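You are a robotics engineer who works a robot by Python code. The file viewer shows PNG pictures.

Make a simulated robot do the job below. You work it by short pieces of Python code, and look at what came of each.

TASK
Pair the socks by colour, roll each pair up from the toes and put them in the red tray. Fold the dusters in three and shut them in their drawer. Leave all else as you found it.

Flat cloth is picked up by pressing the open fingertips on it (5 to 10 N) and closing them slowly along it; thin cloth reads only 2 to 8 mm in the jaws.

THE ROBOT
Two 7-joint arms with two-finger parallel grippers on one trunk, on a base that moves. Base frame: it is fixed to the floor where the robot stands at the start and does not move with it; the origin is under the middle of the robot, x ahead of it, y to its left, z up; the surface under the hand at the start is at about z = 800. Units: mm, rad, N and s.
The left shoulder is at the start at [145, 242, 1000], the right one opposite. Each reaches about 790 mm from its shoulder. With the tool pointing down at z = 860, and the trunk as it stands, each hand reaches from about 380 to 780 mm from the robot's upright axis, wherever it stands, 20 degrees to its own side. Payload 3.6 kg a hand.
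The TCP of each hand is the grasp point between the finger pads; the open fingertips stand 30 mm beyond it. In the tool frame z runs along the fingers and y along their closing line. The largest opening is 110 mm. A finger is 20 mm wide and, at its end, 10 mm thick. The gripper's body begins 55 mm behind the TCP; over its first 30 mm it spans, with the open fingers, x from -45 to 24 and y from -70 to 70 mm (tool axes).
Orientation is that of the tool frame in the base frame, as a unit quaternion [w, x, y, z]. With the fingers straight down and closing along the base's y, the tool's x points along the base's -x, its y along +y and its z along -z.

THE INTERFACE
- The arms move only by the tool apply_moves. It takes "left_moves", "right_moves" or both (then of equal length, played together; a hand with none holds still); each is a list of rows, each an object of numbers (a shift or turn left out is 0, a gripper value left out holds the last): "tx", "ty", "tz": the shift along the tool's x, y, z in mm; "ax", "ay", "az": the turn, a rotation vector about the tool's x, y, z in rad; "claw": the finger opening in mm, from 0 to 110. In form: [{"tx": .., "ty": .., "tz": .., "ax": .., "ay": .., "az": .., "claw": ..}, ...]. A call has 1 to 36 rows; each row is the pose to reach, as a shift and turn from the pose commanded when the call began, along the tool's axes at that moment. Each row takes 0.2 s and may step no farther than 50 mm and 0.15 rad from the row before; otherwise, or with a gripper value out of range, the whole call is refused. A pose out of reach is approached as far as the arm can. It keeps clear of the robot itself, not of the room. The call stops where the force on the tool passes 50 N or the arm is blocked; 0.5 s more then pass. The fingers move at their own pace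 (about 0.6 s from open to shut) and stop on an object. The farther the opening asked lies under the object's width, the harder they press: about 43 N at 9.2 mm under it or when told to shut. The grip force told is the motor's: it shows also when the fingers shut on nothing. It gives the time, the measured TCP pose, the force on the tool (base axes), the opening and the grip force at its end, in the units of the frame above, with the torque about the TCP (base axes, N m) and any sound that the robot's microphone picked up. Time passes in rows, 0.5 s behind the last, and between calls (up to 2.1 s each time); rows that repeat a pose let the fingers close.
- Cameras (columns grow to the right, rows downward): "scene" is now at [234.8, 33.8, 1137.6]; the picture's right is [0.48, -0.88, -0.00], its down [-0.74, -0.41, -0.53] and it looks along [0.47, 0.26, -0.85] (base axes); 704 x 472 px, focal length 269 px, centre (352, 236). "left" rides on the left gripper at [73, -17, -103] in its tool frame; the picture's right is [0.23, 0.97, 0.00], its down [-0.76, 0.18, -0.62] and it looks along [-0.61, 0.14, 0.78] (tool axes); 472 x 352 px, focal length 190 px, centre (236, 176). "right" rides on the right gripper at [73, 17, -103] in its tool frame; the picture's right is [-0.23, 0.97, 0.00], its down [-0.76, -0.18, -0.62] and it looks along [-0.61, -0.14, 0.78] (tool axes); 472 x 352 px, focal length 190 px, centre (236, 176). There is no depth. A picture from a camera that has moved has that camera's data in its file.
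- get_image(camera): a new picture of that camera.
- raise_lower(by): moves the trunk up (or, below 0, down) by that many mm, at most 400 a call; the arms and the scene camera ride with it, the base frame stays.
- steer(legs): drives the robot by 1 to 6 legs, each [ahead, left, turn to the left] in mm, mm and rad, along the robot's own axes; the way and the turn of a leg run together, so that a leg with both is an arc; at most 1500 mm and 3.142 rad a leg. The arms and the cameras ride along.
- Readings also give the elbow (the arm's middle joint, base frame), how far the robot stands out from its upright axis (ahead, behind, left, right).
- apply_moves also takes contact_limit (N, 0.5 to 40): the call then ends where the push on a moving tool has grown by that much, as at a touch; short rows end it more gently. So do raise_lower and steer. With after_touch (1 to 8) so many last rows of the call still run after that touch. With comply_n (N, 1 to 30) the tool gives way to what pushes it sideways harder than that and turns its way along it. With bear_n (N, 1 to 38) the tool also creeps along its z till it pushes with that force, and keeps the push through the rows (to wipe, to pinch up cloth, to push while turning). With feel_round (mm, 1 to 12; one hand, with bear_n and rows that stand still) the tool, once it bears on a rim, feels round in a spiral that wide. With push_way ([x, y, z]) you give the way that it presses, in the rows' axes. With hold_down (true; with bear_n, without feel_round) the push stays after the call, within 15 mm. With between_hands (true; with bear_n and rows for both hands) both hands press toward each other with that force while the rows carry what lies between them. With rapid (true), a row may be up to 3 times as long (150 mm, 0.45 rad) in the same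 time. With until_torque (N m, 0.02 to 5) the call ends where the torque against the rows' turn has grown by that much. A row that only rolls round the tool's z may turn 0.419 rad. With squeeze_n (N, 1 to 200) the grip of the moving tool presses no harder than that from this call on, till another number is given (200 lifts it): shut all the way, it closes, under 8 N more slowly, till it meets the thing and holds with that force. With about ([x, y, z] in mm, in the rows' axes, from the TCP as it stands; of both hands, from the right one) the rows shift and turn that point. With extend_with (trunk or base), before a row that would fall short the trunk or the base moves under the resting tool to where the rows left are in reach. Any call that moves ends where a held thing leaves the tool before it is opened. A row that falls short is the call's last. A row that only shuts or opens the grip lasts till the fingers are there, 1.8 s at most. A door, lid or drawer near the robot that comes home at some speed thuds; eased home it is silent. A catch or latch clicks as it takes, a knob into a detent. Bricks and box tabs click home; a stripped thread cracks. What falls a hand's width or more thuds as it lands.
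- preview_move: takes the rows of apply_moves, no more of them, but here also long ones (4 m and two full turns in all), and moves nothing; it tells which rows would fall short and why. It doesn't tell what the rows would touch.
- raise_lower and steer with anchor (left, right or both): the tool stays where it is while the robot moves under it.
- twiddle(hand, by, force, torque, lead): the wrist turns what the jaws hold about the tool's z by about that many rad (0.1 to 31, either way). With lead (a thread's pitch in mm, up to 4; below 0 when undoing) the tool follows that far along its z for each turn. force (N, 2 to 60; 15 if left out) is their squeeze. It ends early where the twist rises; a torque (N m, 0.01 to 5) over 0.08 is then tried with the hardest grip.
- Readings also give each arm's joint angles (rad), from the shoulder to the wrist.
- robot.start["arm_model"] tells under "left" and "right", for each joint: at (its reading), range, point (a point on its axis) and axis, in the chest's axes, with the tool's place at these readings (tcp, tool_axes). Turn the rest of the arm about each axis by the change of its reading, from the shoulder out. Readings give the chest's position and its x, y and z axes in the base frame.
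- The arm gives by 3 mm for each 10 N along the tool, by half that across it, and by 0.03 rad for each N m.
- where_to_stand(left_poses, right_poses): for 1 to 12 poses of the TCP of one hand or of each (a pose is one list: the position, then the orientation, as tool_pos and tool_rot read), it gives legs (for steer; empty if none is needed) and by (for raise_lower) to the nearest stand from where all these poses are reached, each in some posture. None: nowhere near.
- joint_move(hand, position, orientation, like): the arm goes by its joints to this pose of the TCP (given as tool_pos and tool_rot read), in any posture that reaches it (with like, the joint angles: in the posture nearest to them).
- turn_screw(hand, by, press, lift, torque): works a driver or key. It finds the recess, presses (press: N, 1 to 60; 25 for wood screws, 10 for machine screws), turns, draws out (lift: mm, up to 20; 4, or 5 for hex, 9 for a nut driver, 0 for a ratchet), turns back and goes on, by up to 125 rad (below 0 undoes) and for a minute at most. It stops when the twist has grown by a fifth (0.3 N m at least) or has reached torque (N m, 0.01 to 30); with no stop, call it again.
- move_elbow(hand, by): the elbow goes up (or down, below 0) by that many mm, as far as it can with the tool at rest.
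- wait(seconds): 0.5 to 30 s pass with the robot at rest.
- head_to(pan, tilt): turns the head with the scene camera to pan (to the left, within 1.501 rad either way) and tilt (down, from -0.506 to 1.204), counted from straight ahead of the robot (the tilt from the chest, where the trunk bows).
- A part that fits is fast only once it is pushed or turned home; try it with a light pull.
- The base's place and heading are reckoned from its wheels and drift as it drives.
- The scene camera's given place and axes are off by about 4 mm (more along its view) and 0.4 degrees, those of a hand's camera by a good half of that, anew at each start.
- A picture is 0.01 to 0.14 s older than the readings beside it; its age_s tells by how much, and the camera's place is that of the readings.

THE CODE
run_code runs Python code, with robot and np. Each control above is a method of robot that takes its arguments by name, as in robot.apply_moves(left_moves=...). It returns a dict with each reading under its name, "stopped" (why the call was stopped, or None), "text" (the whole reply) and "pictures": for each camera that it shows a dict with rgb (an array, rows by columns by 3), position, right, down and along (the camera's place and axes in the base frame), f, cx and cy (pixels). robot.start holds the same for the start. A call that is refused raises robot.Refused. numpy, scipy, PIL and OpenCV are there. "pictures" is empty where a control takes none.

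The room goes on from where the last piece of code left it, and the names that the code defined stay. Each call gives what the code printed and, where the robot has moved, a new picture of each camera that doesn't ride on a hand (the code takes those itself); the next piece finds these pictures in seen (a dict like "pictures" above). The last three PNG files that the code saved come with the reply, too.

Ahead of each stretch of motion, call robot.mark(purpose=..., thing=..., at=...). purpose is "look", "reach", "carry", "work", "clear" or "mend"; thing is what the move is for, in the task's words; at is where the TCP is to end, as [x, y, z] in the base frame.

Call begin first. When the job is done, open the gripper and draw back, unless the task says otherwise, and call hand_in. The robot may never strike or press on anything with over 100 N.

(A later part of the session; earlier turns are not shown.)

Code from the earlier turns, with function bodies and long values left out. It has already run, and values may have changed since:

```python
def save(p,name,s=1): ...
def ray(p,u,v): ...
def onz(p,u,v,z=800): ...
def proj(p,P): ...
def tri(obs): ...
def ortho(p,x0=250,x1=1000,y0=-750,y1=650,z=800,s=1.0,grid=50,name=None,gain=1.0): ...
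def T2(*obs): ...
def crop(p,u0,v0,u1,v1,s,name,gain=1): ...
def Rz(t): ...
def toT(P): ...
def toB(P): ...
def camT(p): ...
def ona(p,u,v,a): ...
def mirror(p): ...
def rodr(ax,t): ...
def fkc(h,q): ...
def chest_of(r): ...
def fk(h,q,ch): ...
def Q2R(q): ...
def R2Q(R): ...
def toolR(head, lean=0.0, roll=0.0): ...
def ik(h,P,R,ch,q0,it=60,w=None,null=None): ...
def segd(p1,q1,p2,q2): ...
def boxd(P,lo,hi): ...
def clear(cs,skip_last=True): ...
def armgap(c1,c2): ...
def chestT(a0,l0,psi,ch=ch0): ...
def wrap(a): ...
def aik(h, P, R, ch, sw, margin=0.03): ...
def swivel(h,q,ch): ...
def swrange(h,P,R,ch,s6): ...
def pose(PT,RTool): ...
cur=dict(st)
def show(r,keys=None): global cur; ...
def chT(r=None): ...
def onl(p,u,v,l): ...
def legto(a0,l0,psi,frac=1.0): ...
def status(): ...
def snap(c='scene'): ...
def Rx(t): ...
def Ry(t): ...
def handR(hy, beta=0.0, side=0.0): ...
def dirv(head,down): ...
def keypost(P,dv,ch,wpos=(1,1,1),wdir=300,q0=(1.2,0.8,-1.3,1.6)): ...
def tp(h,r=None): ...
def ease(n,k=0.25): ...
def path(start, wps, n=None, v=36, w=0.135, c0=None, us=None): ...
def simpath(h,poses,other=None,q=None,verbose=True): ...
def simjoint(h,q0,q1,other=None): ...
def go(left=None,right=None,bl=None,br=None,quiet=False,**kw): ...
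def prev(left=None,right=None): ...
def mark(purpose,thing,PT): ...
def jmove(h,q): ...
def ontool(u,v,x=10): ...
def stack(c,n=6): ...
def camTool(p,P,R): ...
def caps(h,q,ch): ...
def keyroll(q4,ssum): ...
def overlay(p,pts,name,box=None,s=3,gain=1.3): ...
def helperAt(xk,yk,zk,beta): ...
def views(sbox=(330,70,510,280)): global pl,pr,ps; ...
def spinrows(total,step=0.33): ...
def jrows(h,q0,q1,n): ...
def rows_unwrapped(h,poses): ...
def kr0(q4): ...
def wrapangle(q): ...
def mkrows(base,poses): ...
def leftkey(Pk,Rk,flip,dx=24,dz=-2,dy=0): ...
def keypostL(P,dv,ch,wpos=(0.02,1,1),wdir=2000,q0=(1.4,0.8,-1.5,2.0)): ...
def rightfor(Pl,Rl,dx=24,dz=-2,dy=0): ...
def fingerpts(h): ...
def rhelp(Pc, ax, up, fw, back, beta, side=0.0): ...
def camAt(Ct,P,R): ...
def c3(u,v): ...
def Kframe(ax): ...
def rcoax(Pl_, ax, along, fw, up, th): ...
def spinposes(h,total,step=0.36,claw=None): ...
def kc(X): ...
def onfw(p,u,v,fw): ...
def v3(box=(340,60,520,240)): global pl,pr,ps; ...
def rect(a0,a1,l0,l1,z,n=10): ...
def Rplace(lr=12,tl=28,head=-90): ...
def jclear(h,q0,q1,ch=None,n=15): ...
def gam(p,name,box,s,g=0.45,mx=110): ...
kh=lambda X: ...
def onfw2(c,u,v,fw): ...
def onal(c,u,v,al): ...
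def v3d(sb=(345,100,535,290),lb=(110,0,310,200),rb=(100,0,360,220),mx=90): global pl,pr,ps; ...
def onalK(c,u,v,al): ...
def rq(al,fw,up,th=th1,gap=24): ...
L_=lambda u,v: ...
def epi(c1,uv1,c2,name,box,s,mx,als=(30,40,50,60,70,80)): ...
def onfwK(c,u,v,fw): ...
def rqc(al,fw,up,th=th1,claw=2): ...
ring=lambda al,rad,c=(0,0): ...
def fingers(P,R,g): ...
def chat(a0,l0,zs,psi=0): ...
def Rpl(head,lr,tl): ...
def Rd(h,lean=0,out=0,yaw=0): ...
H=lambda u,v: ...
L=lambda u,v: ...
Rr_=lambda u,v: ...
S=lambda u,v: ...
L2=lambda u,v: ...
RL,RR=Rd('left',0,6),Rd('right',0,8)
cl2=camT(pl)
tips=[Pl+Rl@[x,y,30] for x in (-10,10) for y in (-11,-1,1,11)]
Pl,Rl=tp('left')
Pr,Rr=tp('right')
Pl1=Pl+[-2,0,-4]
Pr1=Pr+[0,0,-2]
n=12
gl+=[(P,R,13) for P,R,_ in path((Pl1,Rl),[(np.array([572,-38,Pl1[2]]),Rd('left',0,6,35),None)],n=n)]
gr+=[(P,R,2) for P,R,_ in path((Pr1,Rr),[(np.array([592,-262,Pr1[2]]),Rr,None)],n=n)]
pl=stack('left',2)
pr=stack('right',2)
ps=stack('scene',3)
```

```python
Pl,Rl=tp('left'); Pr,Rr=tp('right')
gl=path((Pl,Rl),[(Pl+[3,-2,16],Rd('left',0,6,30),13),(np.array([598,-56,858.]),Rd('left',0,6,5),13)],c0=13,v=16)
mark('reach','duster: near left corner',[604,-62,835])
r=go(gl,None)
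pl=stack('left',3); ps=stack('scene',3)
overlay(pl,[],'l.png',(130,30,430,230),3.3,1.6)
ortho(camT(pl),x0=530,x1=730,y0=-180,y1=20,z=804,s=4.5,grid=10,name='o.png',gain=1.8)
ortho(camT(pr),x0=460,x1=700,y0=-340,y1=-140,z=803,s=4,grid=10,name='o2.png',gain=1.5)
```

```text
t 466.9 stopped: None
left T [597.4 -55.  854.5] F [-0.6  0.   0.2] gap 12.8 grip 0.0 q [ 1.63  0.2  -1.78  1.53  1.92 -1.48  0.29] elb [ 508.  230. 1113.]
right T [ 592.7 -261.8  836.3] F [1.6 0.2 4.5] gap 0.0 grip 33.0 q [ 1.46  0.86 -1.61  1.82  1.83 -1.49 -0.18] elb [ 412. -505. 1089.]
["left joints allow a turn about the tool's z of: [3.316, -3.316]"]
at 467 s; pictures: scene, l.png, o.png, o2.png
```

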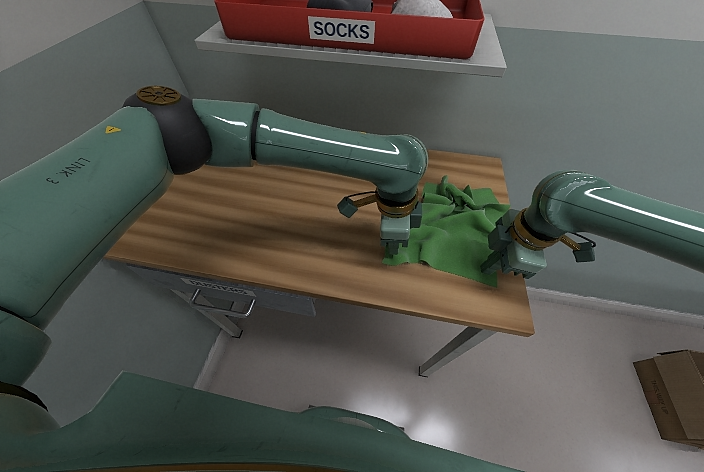

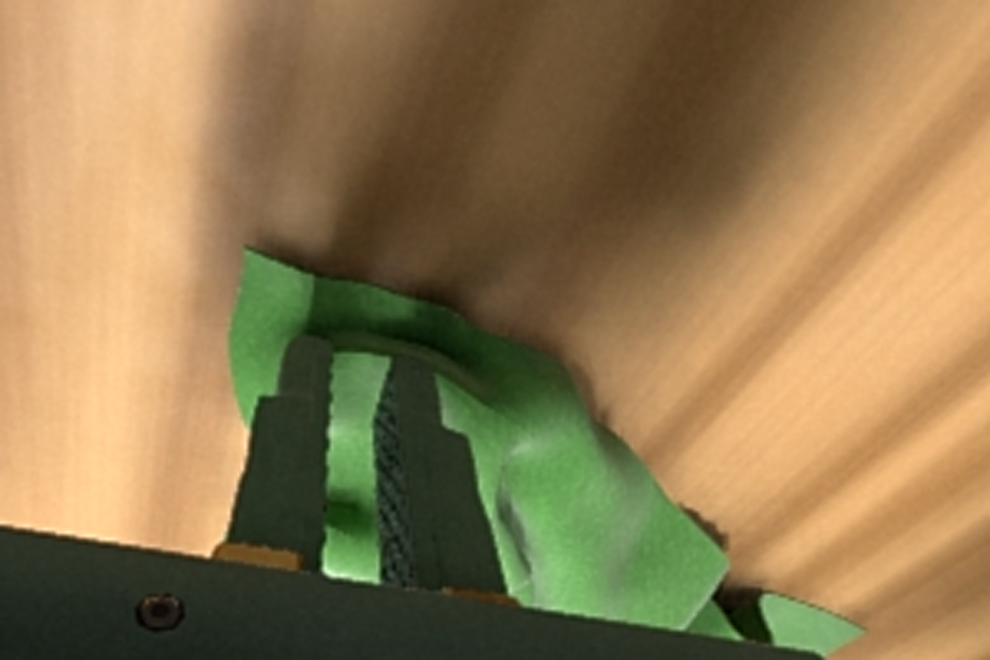

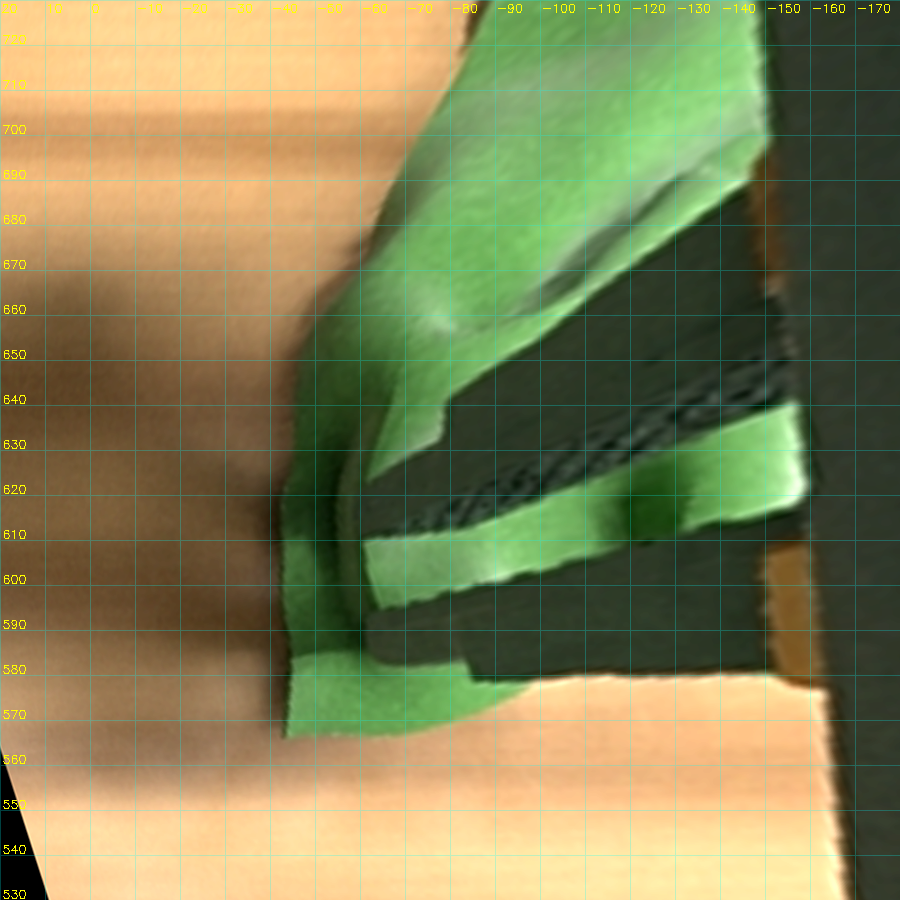

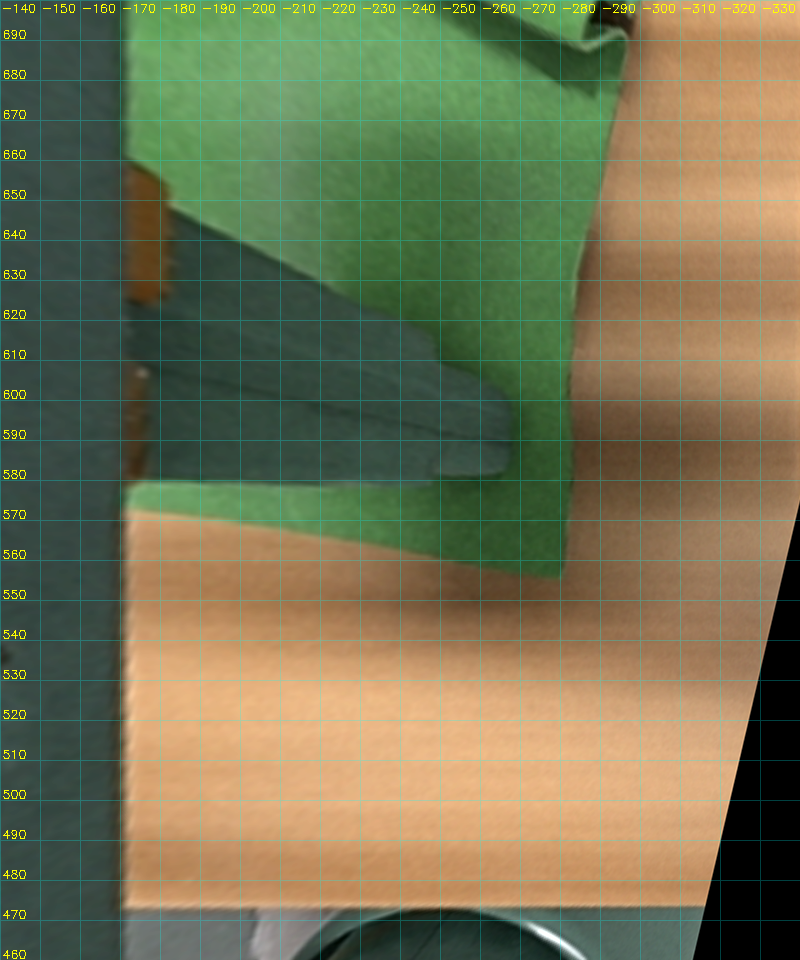

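```python
Pl,Rl=tp('left'); Pr,Rr=tp('right'); RL=Rd('left',0,8)
Pl1=np.array([601,-54,837.]); 
gl=[(np.array([599,-52,848.]),Rd('left',0,8,2),13),(np.array([601,-53,841.]),RL,13),(Pl1,RL,13),(Pl1,RL,13),(Pl1,RL,13)]
gr=[(Pr,Rr,2)]*5
n=14
gl+=[(P,R,13) for P,R,_ in path((Pl1,RL),[(np.array([486,27,837.]),RL,None)],n=n)]
gr+=[(P,R,2) for P,R,_ in path((Pr,Rr),[(np.array([486,-203,Pr[2]]),Rd('right',0,8,3),None)],n=n)]
simpath('right',gr); simpath('left',gl)
if 'every row' in prev(gl,gr):
    mark('work','duster: slide its edge over the table front',gl[-1][0])
    r=go(gl,gr,bear_n=3.5)
pl=stack('left',2); pr=stack('right',2); ps=stack('scene',3)
ortho(camT(pl),x0=420,x1=620,y0=-100,y1=100,z=803,s=4.5,grid=10,name='l.png',gain=1.8)
ortho(camT(pr),x0=420,x1=620,y0=-290,y1=-90,z=803,s=4.5,grid=10,name='r.png',gain=1.5)
ortho(camT(ps),x0=420,x1=860,y0=-320,y1=100,z=803,s=2.3,grid=20,name='o.png',gain=1.8)
```

```text
sim right 19 rows err 0.0 gap 78 {'table': 88} qend [ 1.43  0.85 -1.69  2.21  1.66 -1.52  0.21]
sim left 19 rows err 0.0 gap 112 {'shelf': 111, 'table': 89} qend [ 1.59  0.54 -1.87  2.12  1.65 -1.4   0.47]
preview: every row is in reach
t 471.2 stopped: None
left T [486.5  25.2 834.1] F [ 2.1 -1.3  5.3] gap 12.8 grip 0.6 q [ 1.58  0.54 -1.87  2.12  1.62 -1.4   0.49] elb [ 478.  331. 1101.]
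right T [ 485.3 -202.7  835.1] F [1.7 0.2 3.5] gap 0.0 grip 33.4 q [ 1.42  0.85 -1.68  2.21  1.65 -1.52  0.22] elb [ 410. -504. 1079.]
["left joints allow a turn about the tool's z of: [3.491, -2.443]", "right joints allow a turn about the tool's z of: [2.793, -3.142]"]
at 471 s; pictures: scene, l.png, r.png, o.png
```

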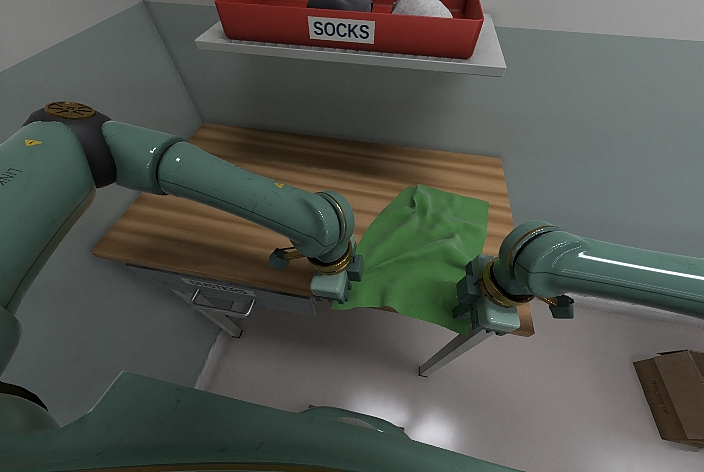

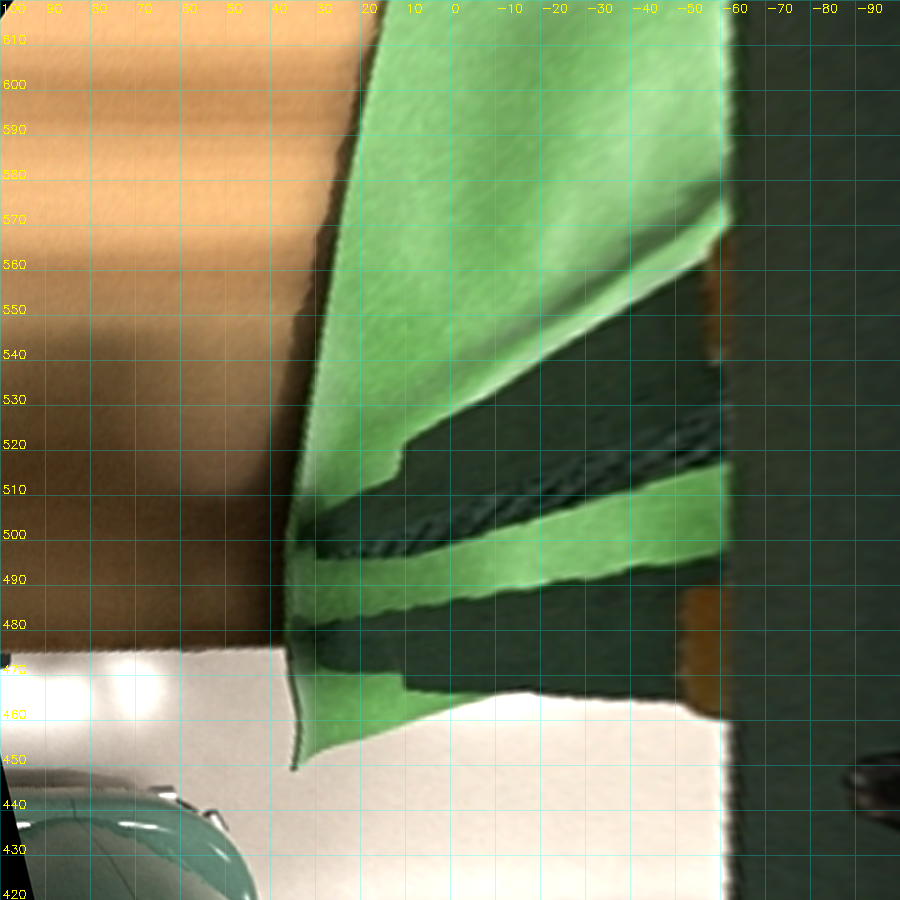

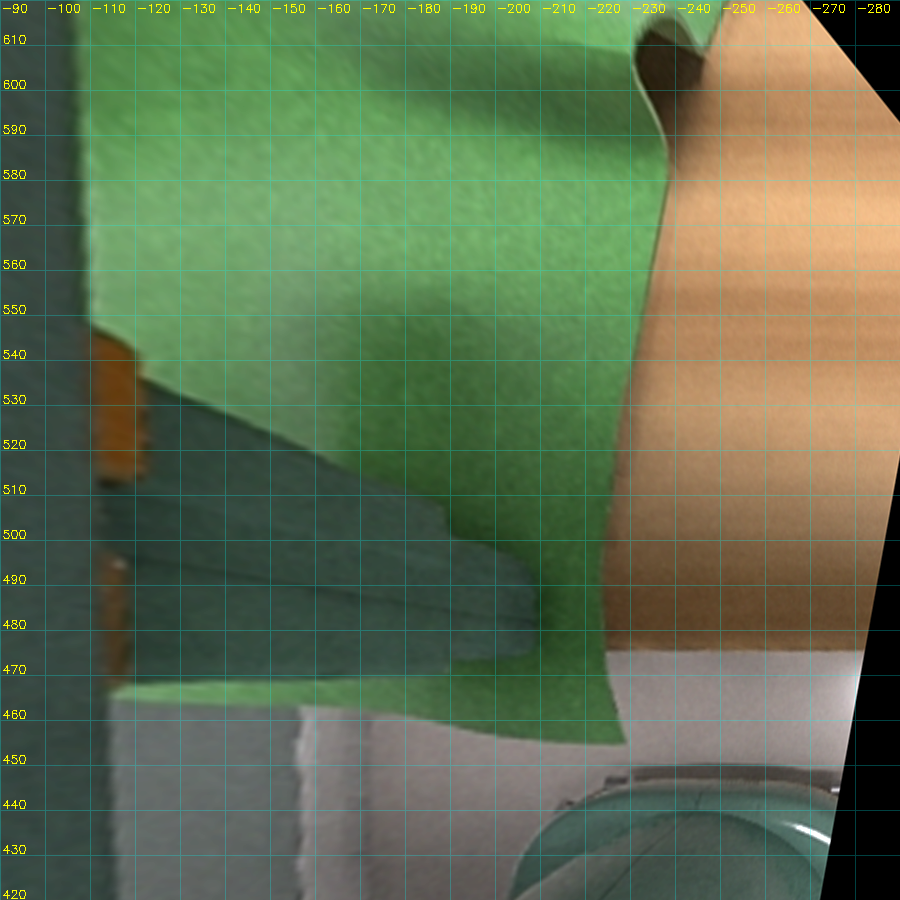

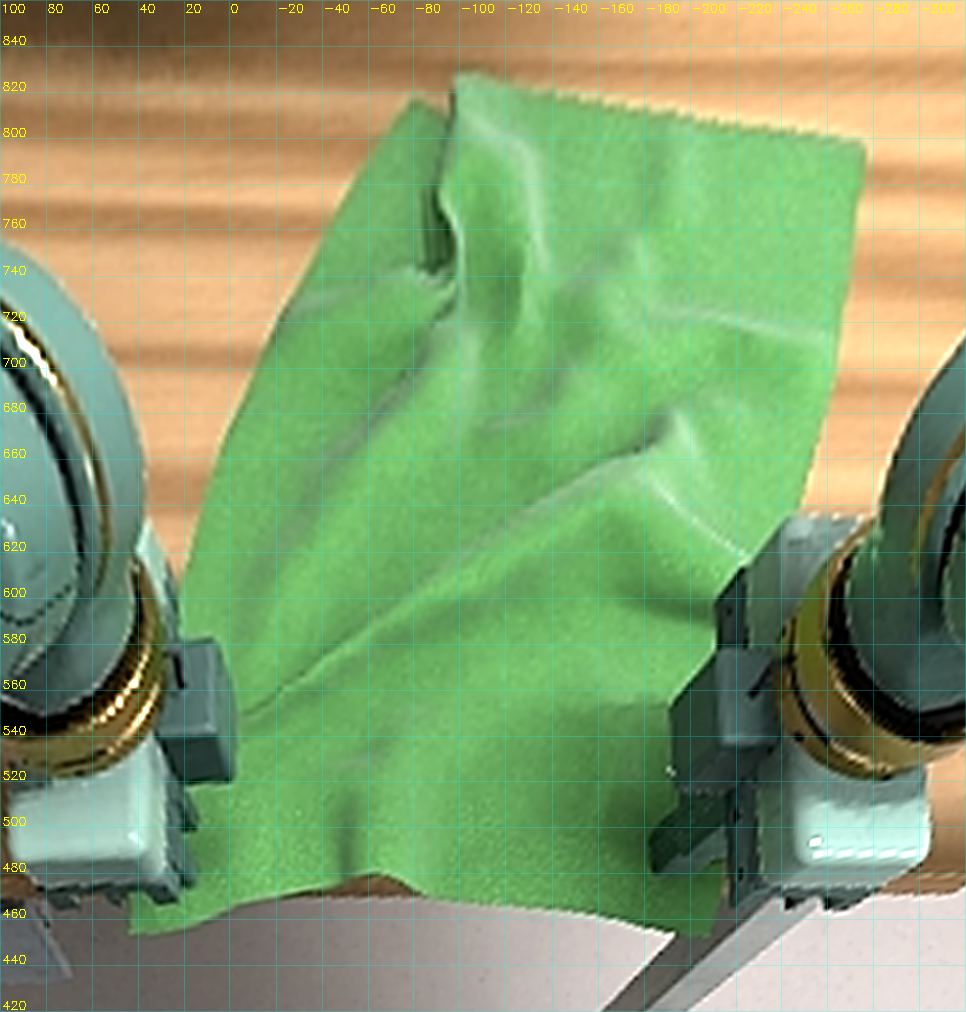

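```python
Pl,Rl=tp('left'); Pr,Rr=tp('right')
gl=path((Pl,Rl),[(Pl+[-4,0,16],Rl,13),(Pl+[-8,0,30],Rd('left',6,4),30)],c0=13,n=4)
gr=path((Pr,Rr),[(Pr+[-4,0,16],Rr,2),(Pr+[-8,-4,30],Rd('right',6,4),30)],c0=2,n=4)
mark('reach','duster: overhanging corners',[450,22,826])
r=go(gl,gr)
r=robot.steer(legs=[legto(58,-75,0)]); show(r); status(); print(chT()[0])
def edgepose(h,a,l,z,g,lean,out=0,yaw=0):
    # pose that puts the inner tip edge of the near (lower) finger at (a,l,z) with opening g
    R=Rd(h,lean,out,yaw); yu=R[:,1]*np.sign(R[0,1]); return np.array([a,l,z],float)+yu*g/2-30*R[:,2],R,g
TH0=40
for th in (35,40,45):
    print(th); prev([edgepose('left',452,22,772,66,th),edgepose('left',470,22,801,4,th)],[edgepose('right',452,-211,772,66,th),edgepose('right',470,-211,801,4,th)])
```

```text
t 472.4 stopped: None
left T [478.3  25.7 861.7] F [-0.2 -0.5 -0.2] gap 29.9 grip 0.0 q [ 1.69  0.48 -1.9   2.21  1.65 -1.52  0.68] elb [ 488.  315. 1129.]
right T [ 477.7 -206.5  864.1] F [ 0.   0.2 -0.4] gap 30.4 grip 0.1 q [ 1.5   0.85 -1.71  2.34  1.62 -1.65  0.46] elb [ 416. -503. 1096.]
["left joints allow a turn about the tool's z of: [3.665, -2.269]", "right joints allow a turn about the tool's z of: [2.443, -3.491]"]
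t 473.5 stopped: None
left T [421.9   1.3 860.9] F [ 0.1 -0.3 -0.2] gap 29.9 grip 0.1 q [ 1.69  0.48 -1.9   2.21  1.65 -1.52  0.68] elb [ 430.  290. 1129.]
right T [ 421.9 -230.9  863.5] F [ 0.5  0.9 -0.8] gap 30.4 grip 0.1 q [ 1.51  0.85 -1.71  2.34  1.62 -1.65  0.46] elb [ 360. -528. 1096.]
left swivel 8 {'shelf': 254, 'tray': 265, 'brL': 367, 'brR': 397, 'wallL': 247, 'wallB': 497, 'table': 119, 'towel': 170, 'rail': 181}
right swivel 0 {'shelf': 298, 'tray': 328, 'brL': 622, 'brR': 382, 'wallL': 777, 'wallB': 497, 'table': 122, 'towel': 700, 'rail': 725}
gap 124 base [ 58. -70.   0.] -0.005
[ 123.87405036  -70.05019377 1157.5       ]
35
preview: every row is in reach
40
preview: every row is in reach
45
preview: every row is in reach
at 473 s; pictures: scene
```

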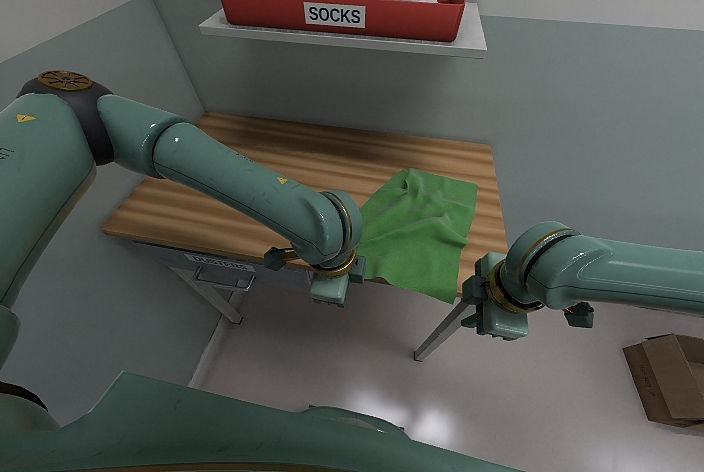

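```python
eL=edgepose('left',440,22,776,70,40); eR=edgepose('right',440,-211,776,70,40)
gl=path(tp('left'),[eL],c0=30,n=7); gr=path(tp('right'),[eR],c0=30,n=7)
for P,R,c in gl:
    yu=R[:,1]*np.sign(R[0,1]); print((P+30*R[:,2]-yu*c/2).round(),(P+30*R[:,2]+yu*c/2).round())
simpath('left',gl); simpath('right',gr)
if 'every row' in prev(gl,gr):
    r=go(gl,gr); status()
pl=stack('left',3); pr=stack('right',3); ps=stack('scene',2)
def tipdots(h):
    P,R=tp(h); g=cur[h+'_opening'] if h+'_opening' in cur else 70
    return [P+R@[x,y,30] for x in (-10,10) for y in (-g/2,g/2)]
edge=[[475.5,l,802] for l in range(-300,120,10)]
overlay(pl,edge,'l.png',(110,20,410,240),3.3,1.6); overlay(pr,edge,'r.png',(60,20,360,240),3.3,1.4)
print([k for k in cur if 'left' in k])
```

```text
[412.   1. 826.] [445.   1. 831.]
[416.   5. 818.] [454.   5. 827.]
[421.   8. 809.] [465.   9. 824.]
[426.  12. 799.] [474.  13. 822.]
[431.  16. 790.] [483.  17. 821.]
[437.  20. 780.] [490.  20. 821.]
[440.  22. 776.] [494.  22. 821.]
sim left 7 rows err 0.0 gap 125 {'table': 89} qend [ 1.55  0.38 -2.17  2.29  1.   -1.96  1.24]
sim right 7 rows err 0.0 gap 107 {'table': 89} qend [ 1.27  0.7  -1.9   2.37  0.81 -1.95  0.89]
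preview: every row is in reach
t 475.3 stopped: None
left T [446.2  21.  822.3] F [-0.4 -1.1 -0.2] gap 69.9 grip 0.0 q [ 1.55  0.39 -2.16  2.3   1.   -1.96  1.23] elb [ 430.  267. 1080.]
right T [ 445.1 -211.5  822.1] F [ 0.8  1.3 -0.5] gap 70.4 grip 0.0 q [ 1.25  0.7  -1.89  2.37  0.8  -1.96  0.89] elb [ 361. -494. 1024.]
["left joints allow a turn about the tool's z of: [4.538, -3.491]", "right joints allow a turn about the tool's z of: [3.665, -4.363]"]
left swivel 9 {'shelf': 257, 'tray': 269, 'brL': 368, 'brR': 439, 'wallL': 271, 'wallB': 500, 'table': 91, 'towel': 194, 'rail': 223}
right swivel -6 {'shelf': 342, 'tray': 368, 'brL': 631, 'brR': 421, 'wallL': 752, 'wallB': 521, 'table': 91, 'towel': 680, 'rail': 717}
gap 114 base [ 58. -70.   0.] -0.005
['left_tool_pos', 'left_tool_rot', 'left_contact_force', 'left_moment', 'left_finger_gap', 'left_gripper_force', 'left_joint angles', 'left_elbow', "left joints allow a turn about the tool's z of", 'trunk travel left (down, up)']
at 475 s; pictures: scene, l.png, r.png
```

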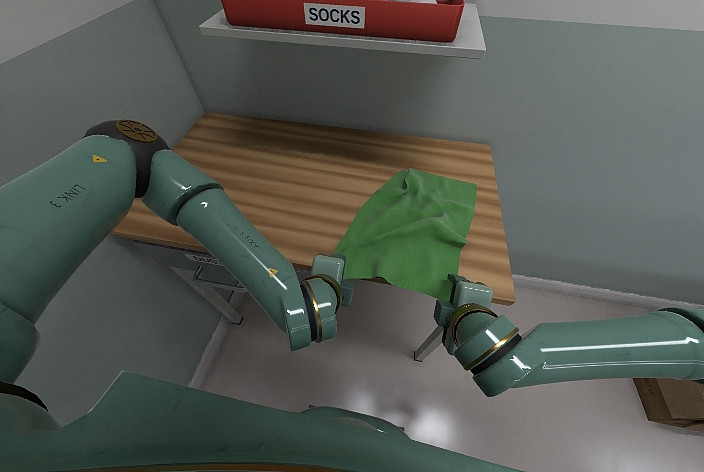

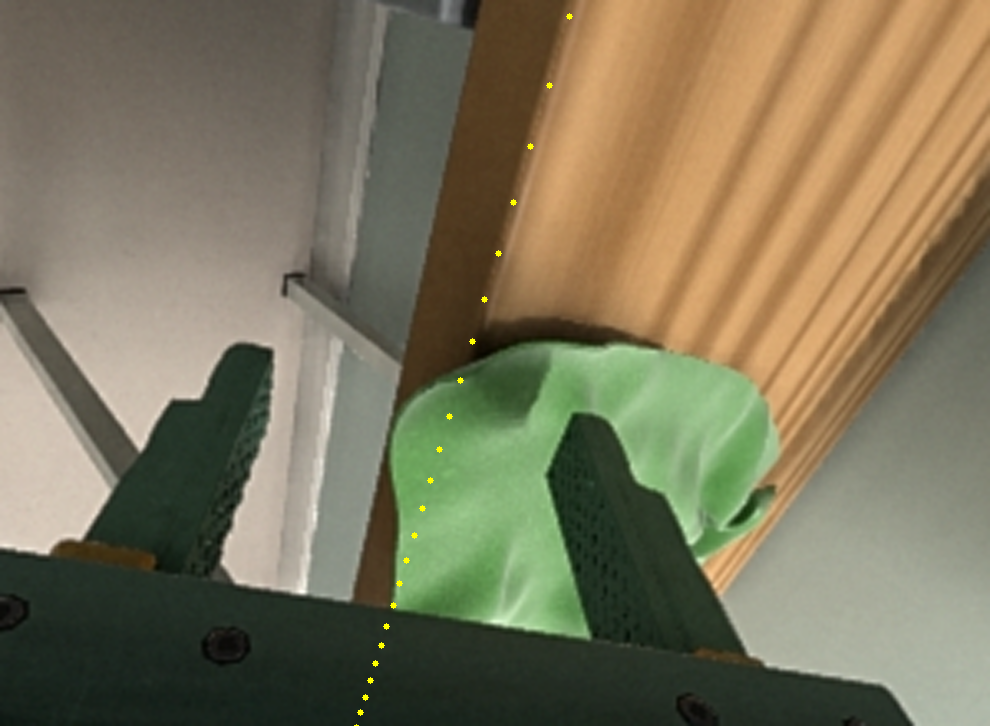

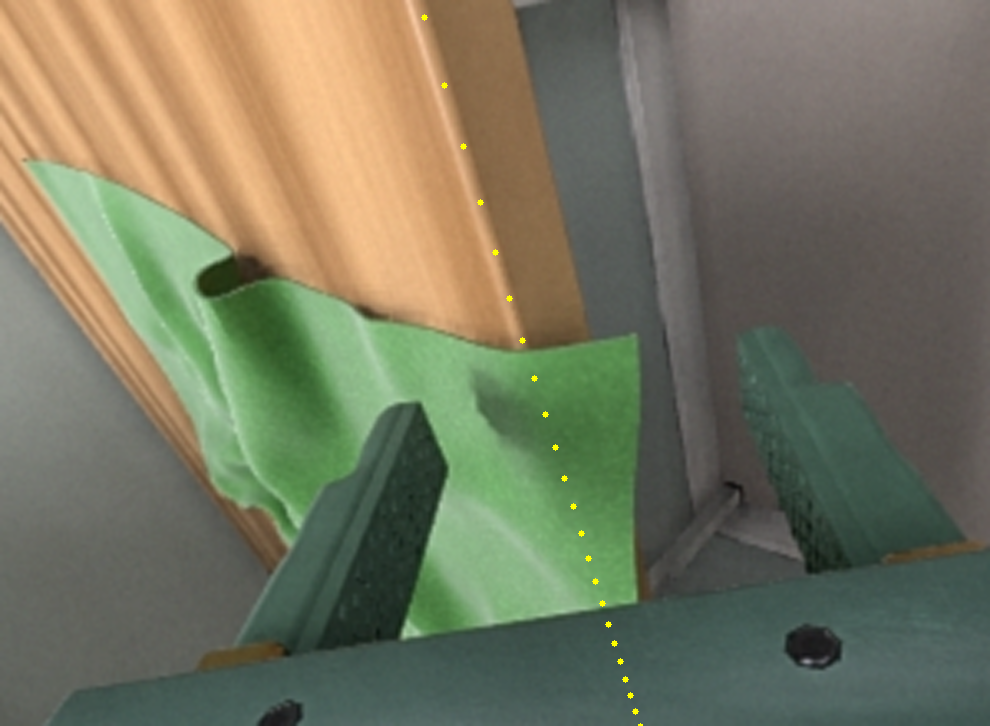

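```python
pl=stack('left',8)
overlay(pl,[],'l.png',(205,105,295,205),9,1.5)
cl_=camT(pl); cr_=camT(pr); print(cl_['position'].round(),cr_['position'].round())
for (u,v) in [(480,355),(430,385),(400,410),(392,460),(398,520),(397,590)]:
    print((u,v),[onz(cl_,110+u/3.3,20+v/3.3,z).round() for z in (812,803,795,785)])
for (u,v) in [(637,335),(520,350),(637,450),(636,560)]:
    print((u,v),[onz(cr_,60+u/3.3,20+v/3.3,z).round() for z in (812,803,795,785)])
overlay(ps,[],'s.png',(300,235,400,305),9,1.6)
```

```text
[368.  95. 891.] [ 366. -285.  891.]
(480, 355) [array([467.,  43., 812.]), array([478.,  37., 803.]), array([489.,  32., 795.]), array([501.,  25., 785.])]
(430, 385) [array([454.,  38., 812.]), array([464.,  31., 803.]), array([473.,  25., 795.]), array([484.,  18., 785.])]
(400, 410) [array([448.,  33., 812.]), array([457.,  26., 803.]), array([465.,  20., 795.]), array([475.,  12., 785.])]
(392, 460) [array([449.,  20., 812.]), array([458.,  12., 803.]), array([466.,   4., 795.]), array([477.,  -5., 785.])]
(398, 520) [array([456.,   1., 812.]), array([466., -10., 803.]), array([475., -19., 795.]), array([486., -31., 785.])]
(397, 590) [array([463., -27., 812.]), array([474., -41., 803.]), array([484., -54., 795.]), array([496., -69., 785.])]
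(637, 335) [array([ 433., -240.,  812.]), array([ 441., -235.,  803.]), array([ 447., -231.,  795.]), array([ 456., -225.,  785.])]
(520, 350) [array([ 465., -234.,  812.]), array([ 476., -228.,  803.]), array([ 486., -223.,  795.]), array([ 499., -216.,  785.])]
(637, 450) [array([ 438., -215.,  812.]), array([ 447., -207.,  803.]), array([ 454., -200.,  795.]), array([ 463., -191.,  785.])]
(636, 560) [array([ 446., -181.,  812.]), array([ 455., -169.,  803.]), array([ 463., -158.,  795.]), array([ 473., -145.,  785.])]
at 475 s; pictures: l.png, s.png
```

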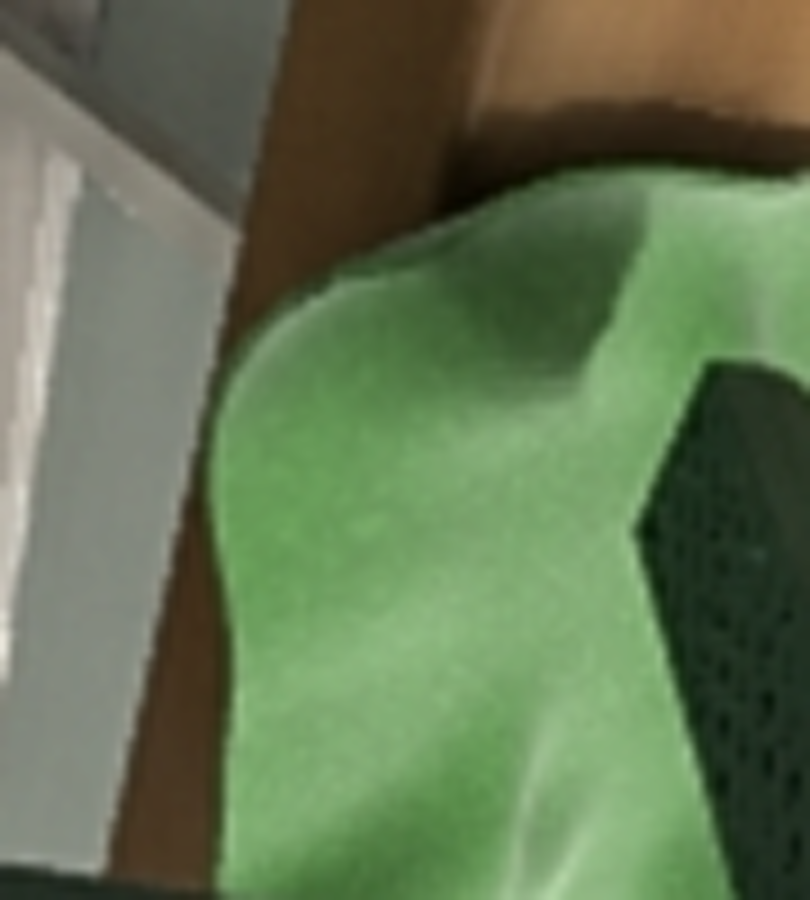

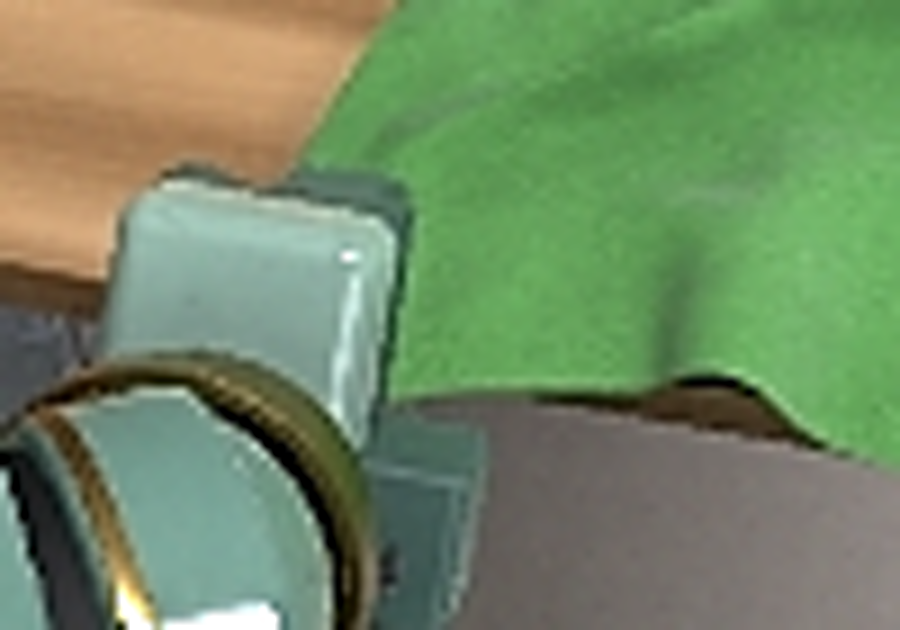

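```python
def erows(h,l,zlow):
    seq=[(446,zlow+4,76),(456,zlow,76),(466,zlow,76),(470,zlow+6,74),(470,(zlow+801)/2+2,66),(470,795,54),(470,801,40),(470,802,26),(470,802,14),(470,802,6),(470,802,2),(470,802,2),(470,802,2)]
    out=[]
    for i,(a,z,g) in enumerate(seq):
        P,R,_=edgepose(h,a,l,z,g,40); out.append((P,R,g if g>6 else 0))
    return out
gl=erows('left',21,772); gr=erows('right',-211,767)
if 'every row' in prev(gl,gr):
    mark('reach','duster: overhanging corners',gl[-1][0])
    r=go(gl[:7],gr[:7],contact_limit=4)
pl=stack('left',2); pr=stack('right',2)
overlay(pl,edge,'l.png',(150,60,350,210),5,1.6); overlay(pr,edge,'r.png',(120,60,320,210),5,1.4)
```

```text
preview: every row is in reach
t 478.2 stopped: None
left T [465.6  21.6 837.2] F [-0.3 -0.5 -0.1] gap 52.0 grip 0.0 q [ 1.6   0.41 -2.13  2.28  1.03 -1.9   1.17] elb [ 432.  271. 1098.]
right T [ 466.8 -211.   837. ] F [ 1.3  1.2 -0.2] gap 52.5 grip 0.0 q [ 1.32  0.7  -1.86  2.35  0.86 -1.9   0.83] elb [ 369. -494. 1042.]
["left joints allow a turn about the tool's z of: [4.538, -3.491]", "right joints allow a turn about the tool's z of: [3.665, -4.363]"]
at 479 s; pictures: scene, l.png, r.png
```

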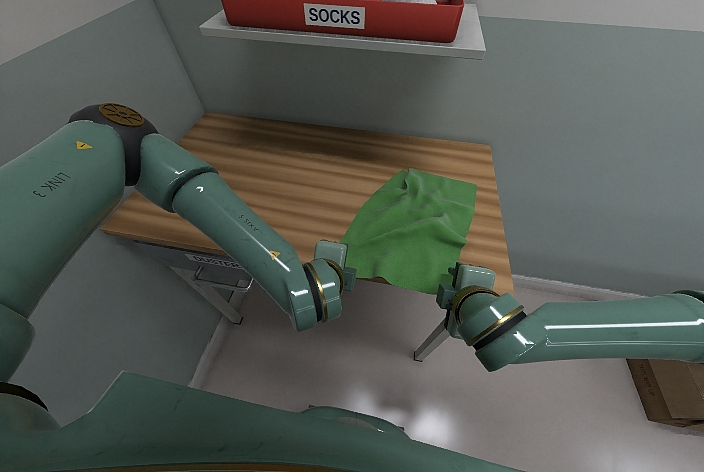

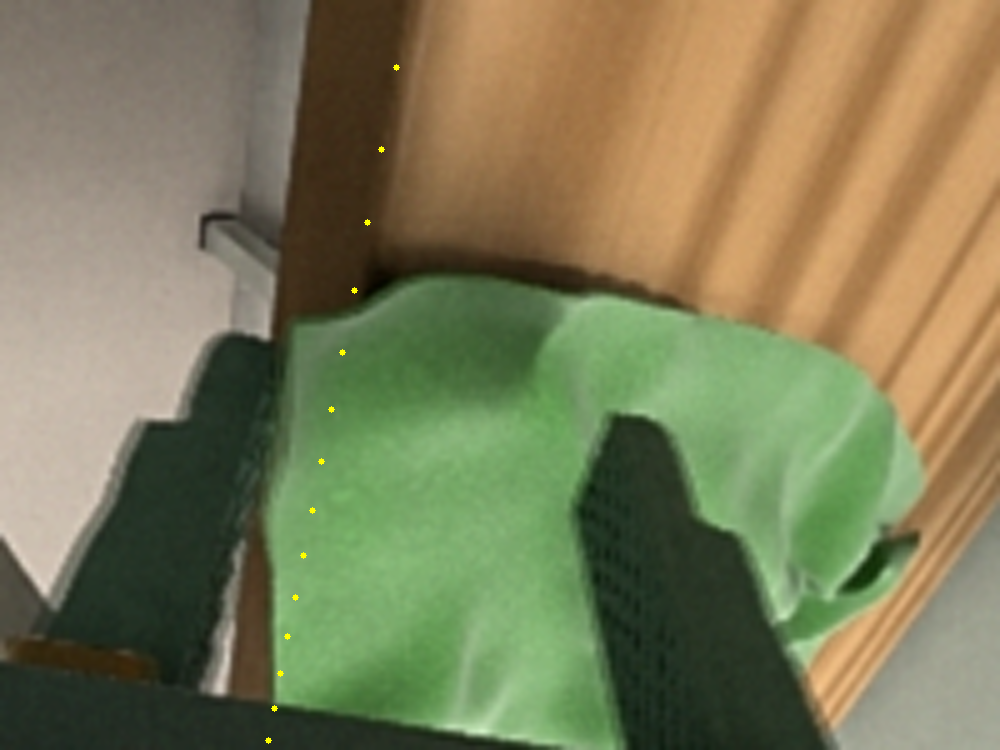

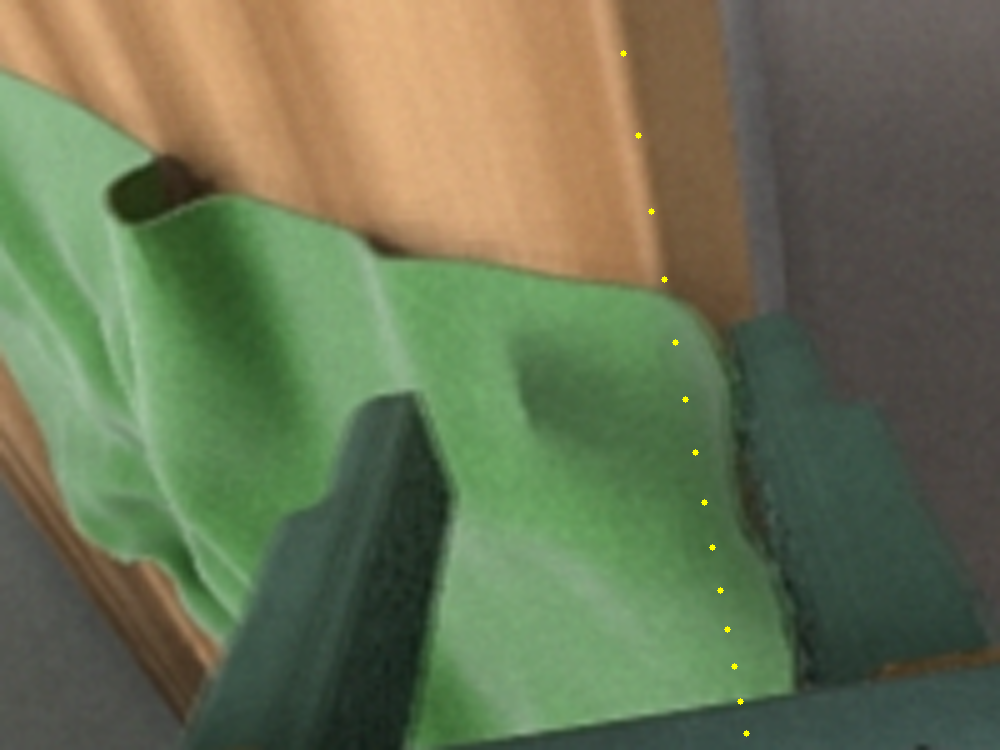

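```python
def crows(h,l,a=470,z=802,seq=((40,28),(28,14),(16,0),(8,0),(3,0),(2,0),(2,0))):
    return [(*edgepose(h,a,l,z,g,40)[:2],c) for g,c in seq]
r=go(crows('left',21),crows('right',-211),squeeze_n=20)
pl=stack('left',2); pr=stack('right',2)
overlay(pl,edge,'l.png',(150,60,350,210),5,1.6); overlay(pr,edge,'r.png',(120,60,320,210),5,1.4)
```

```text
t 481.0 stopped: None
left T [452.8  20.1 827.9] F [ 1.5 -0.2  6.9] gap 3.0 grip 14.6 q [ 1.56  0.39 -2.15  2.29  1.01 -1.95  1.22] elb [ 431.  267. 1085.]
right T [ 451.5 -211.4  825.4] F [ 1.   0.8 -0.1] gap 1.8 grip 43.0 q [ 1.27  0.7  -1.88  2.36  0.83 -1.95  0.88] elb [ 365. -492. 1030.]
["left joints allow a turn about the tool's z of: [4.538, -3.491]", "right joints allow a turn about the tool's z of: [3.665, -4.363]"]
at 481 s; pictures: scene, l.png, r.png
```

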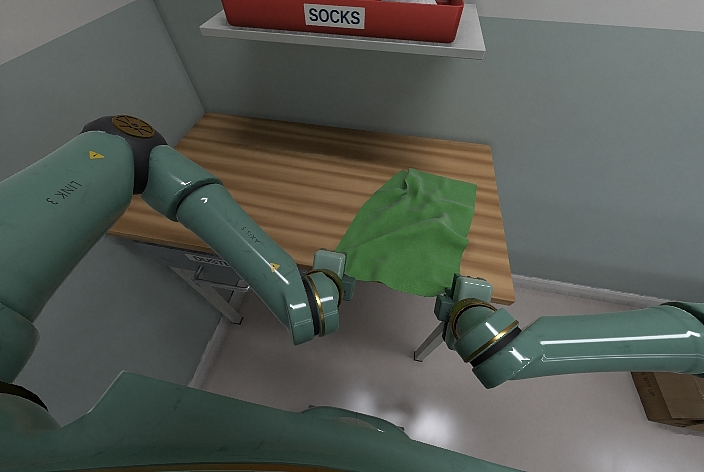

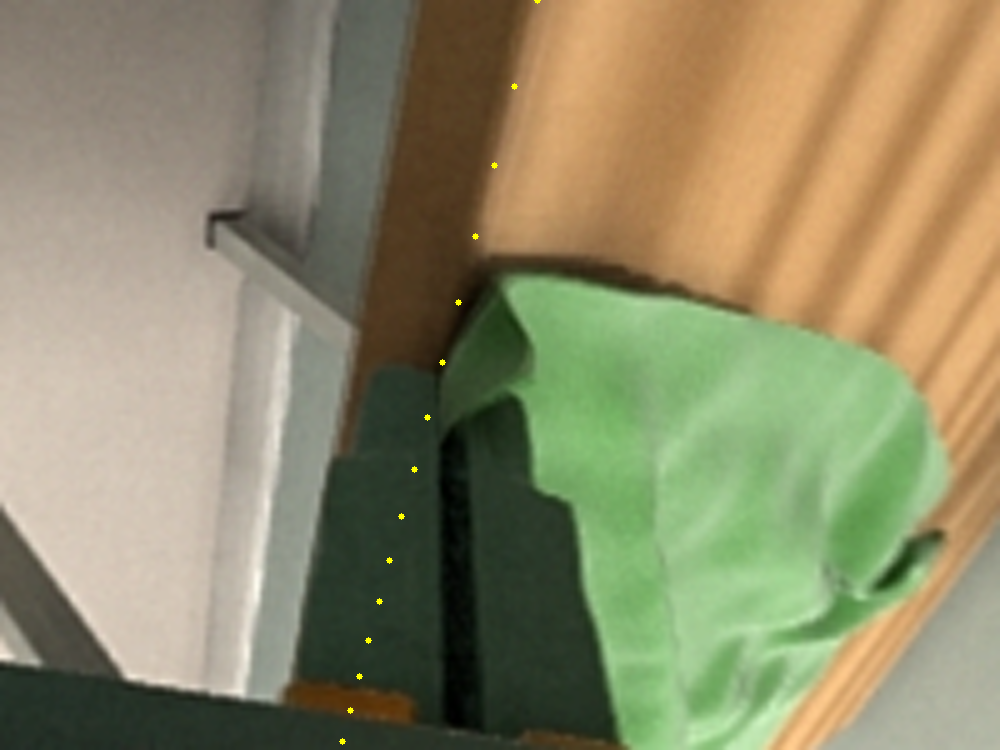

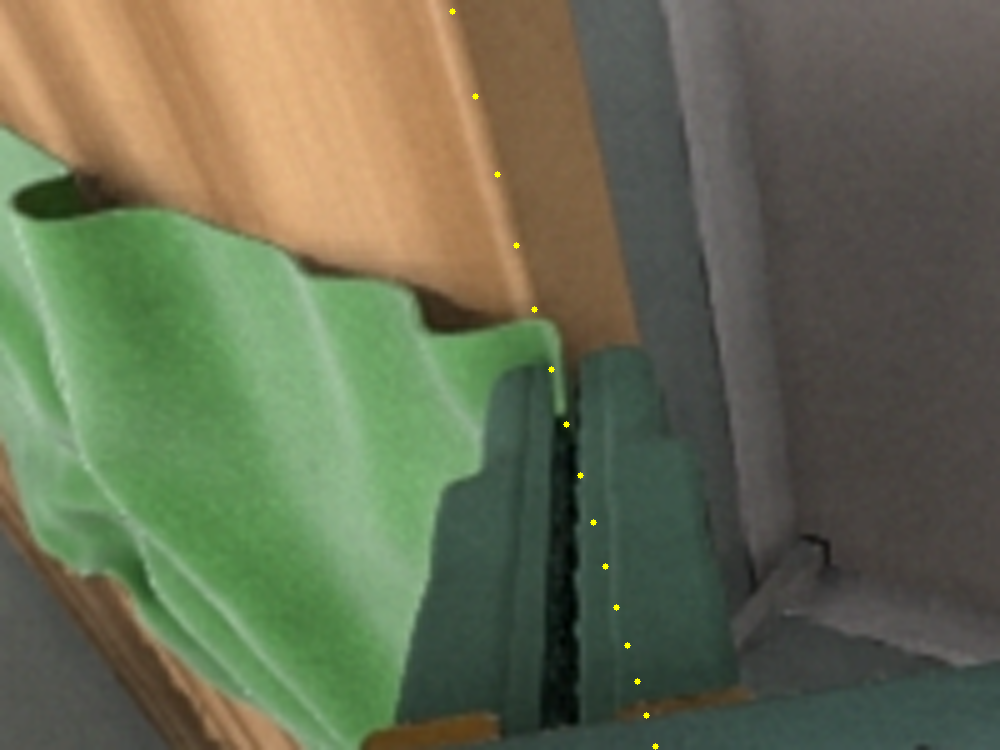

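```python
def tippose(h,a,l,z,lean,out=0,yaw=0,c=None):
    R=Rd(h,lean,out,yaw); return np.array([a,l,z],float)-30*R[:,2],R,c
def tips():
    for h in ('left','right'):
        P,R=tp(h); print(h,'tip',(P+30*R[:,2]).round(1),'lean',np.rad2deg(np.arctan2(R[0,2],-R[2,2])).round())
gl=path(tp('left'),[tippose('left',471,21,825,39),tippose('left',480,24,900,30)],n=5)
gr=path(tp('right'),[tippose('right',471,-211,824,39),tippose('right',480,-213,900,30)],n=5)
mark('work','duster: lift it to hang straight',[440,25,1215])
r=go(gl,gr); tips()
pl=stack('left',2); pr=stack('right',2); ps=stack('scene',2)
overlay(pl,[],'l.png',(150,60,400,240),4,1.6); overlay(pr,[],'r.png',(70,60,320,240),4,1.4); overlay(ps,[],'s.png',(290,150,530,330),4,1.5)
```

```text
t 482.9 stopped: None
left T [464.8  24.2 923.6] F [-0.5 -0.4 -0.1] gap 1.9 grip 21.5 q [ 1.84  0.5  -1.93  2.37  1.47 -1.79  0.96] elb [ 428.  295. 1173.]
right T [ 464.7 -212.9  926.1] F [ 1.1  0.9 -0.5] gap 1.9 grip 22.1 q [ 1.55  0.74 -1.65  2.46  1.45 -2.    0.8 ] elb [ 385. -501. 1104.]
["left joints allow a turn about the tool's z of: [4.014, -1.92]", "right joints allow a turn about the tool's z of: [2.094, -3.84]"]
left tip [479.6  24.3 897.5] lean 30.0
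right tip [ 479.8 -212.8  900.2] lean 30.0
at 483 s; pictures: scene, l.png, r.png, s.png
```

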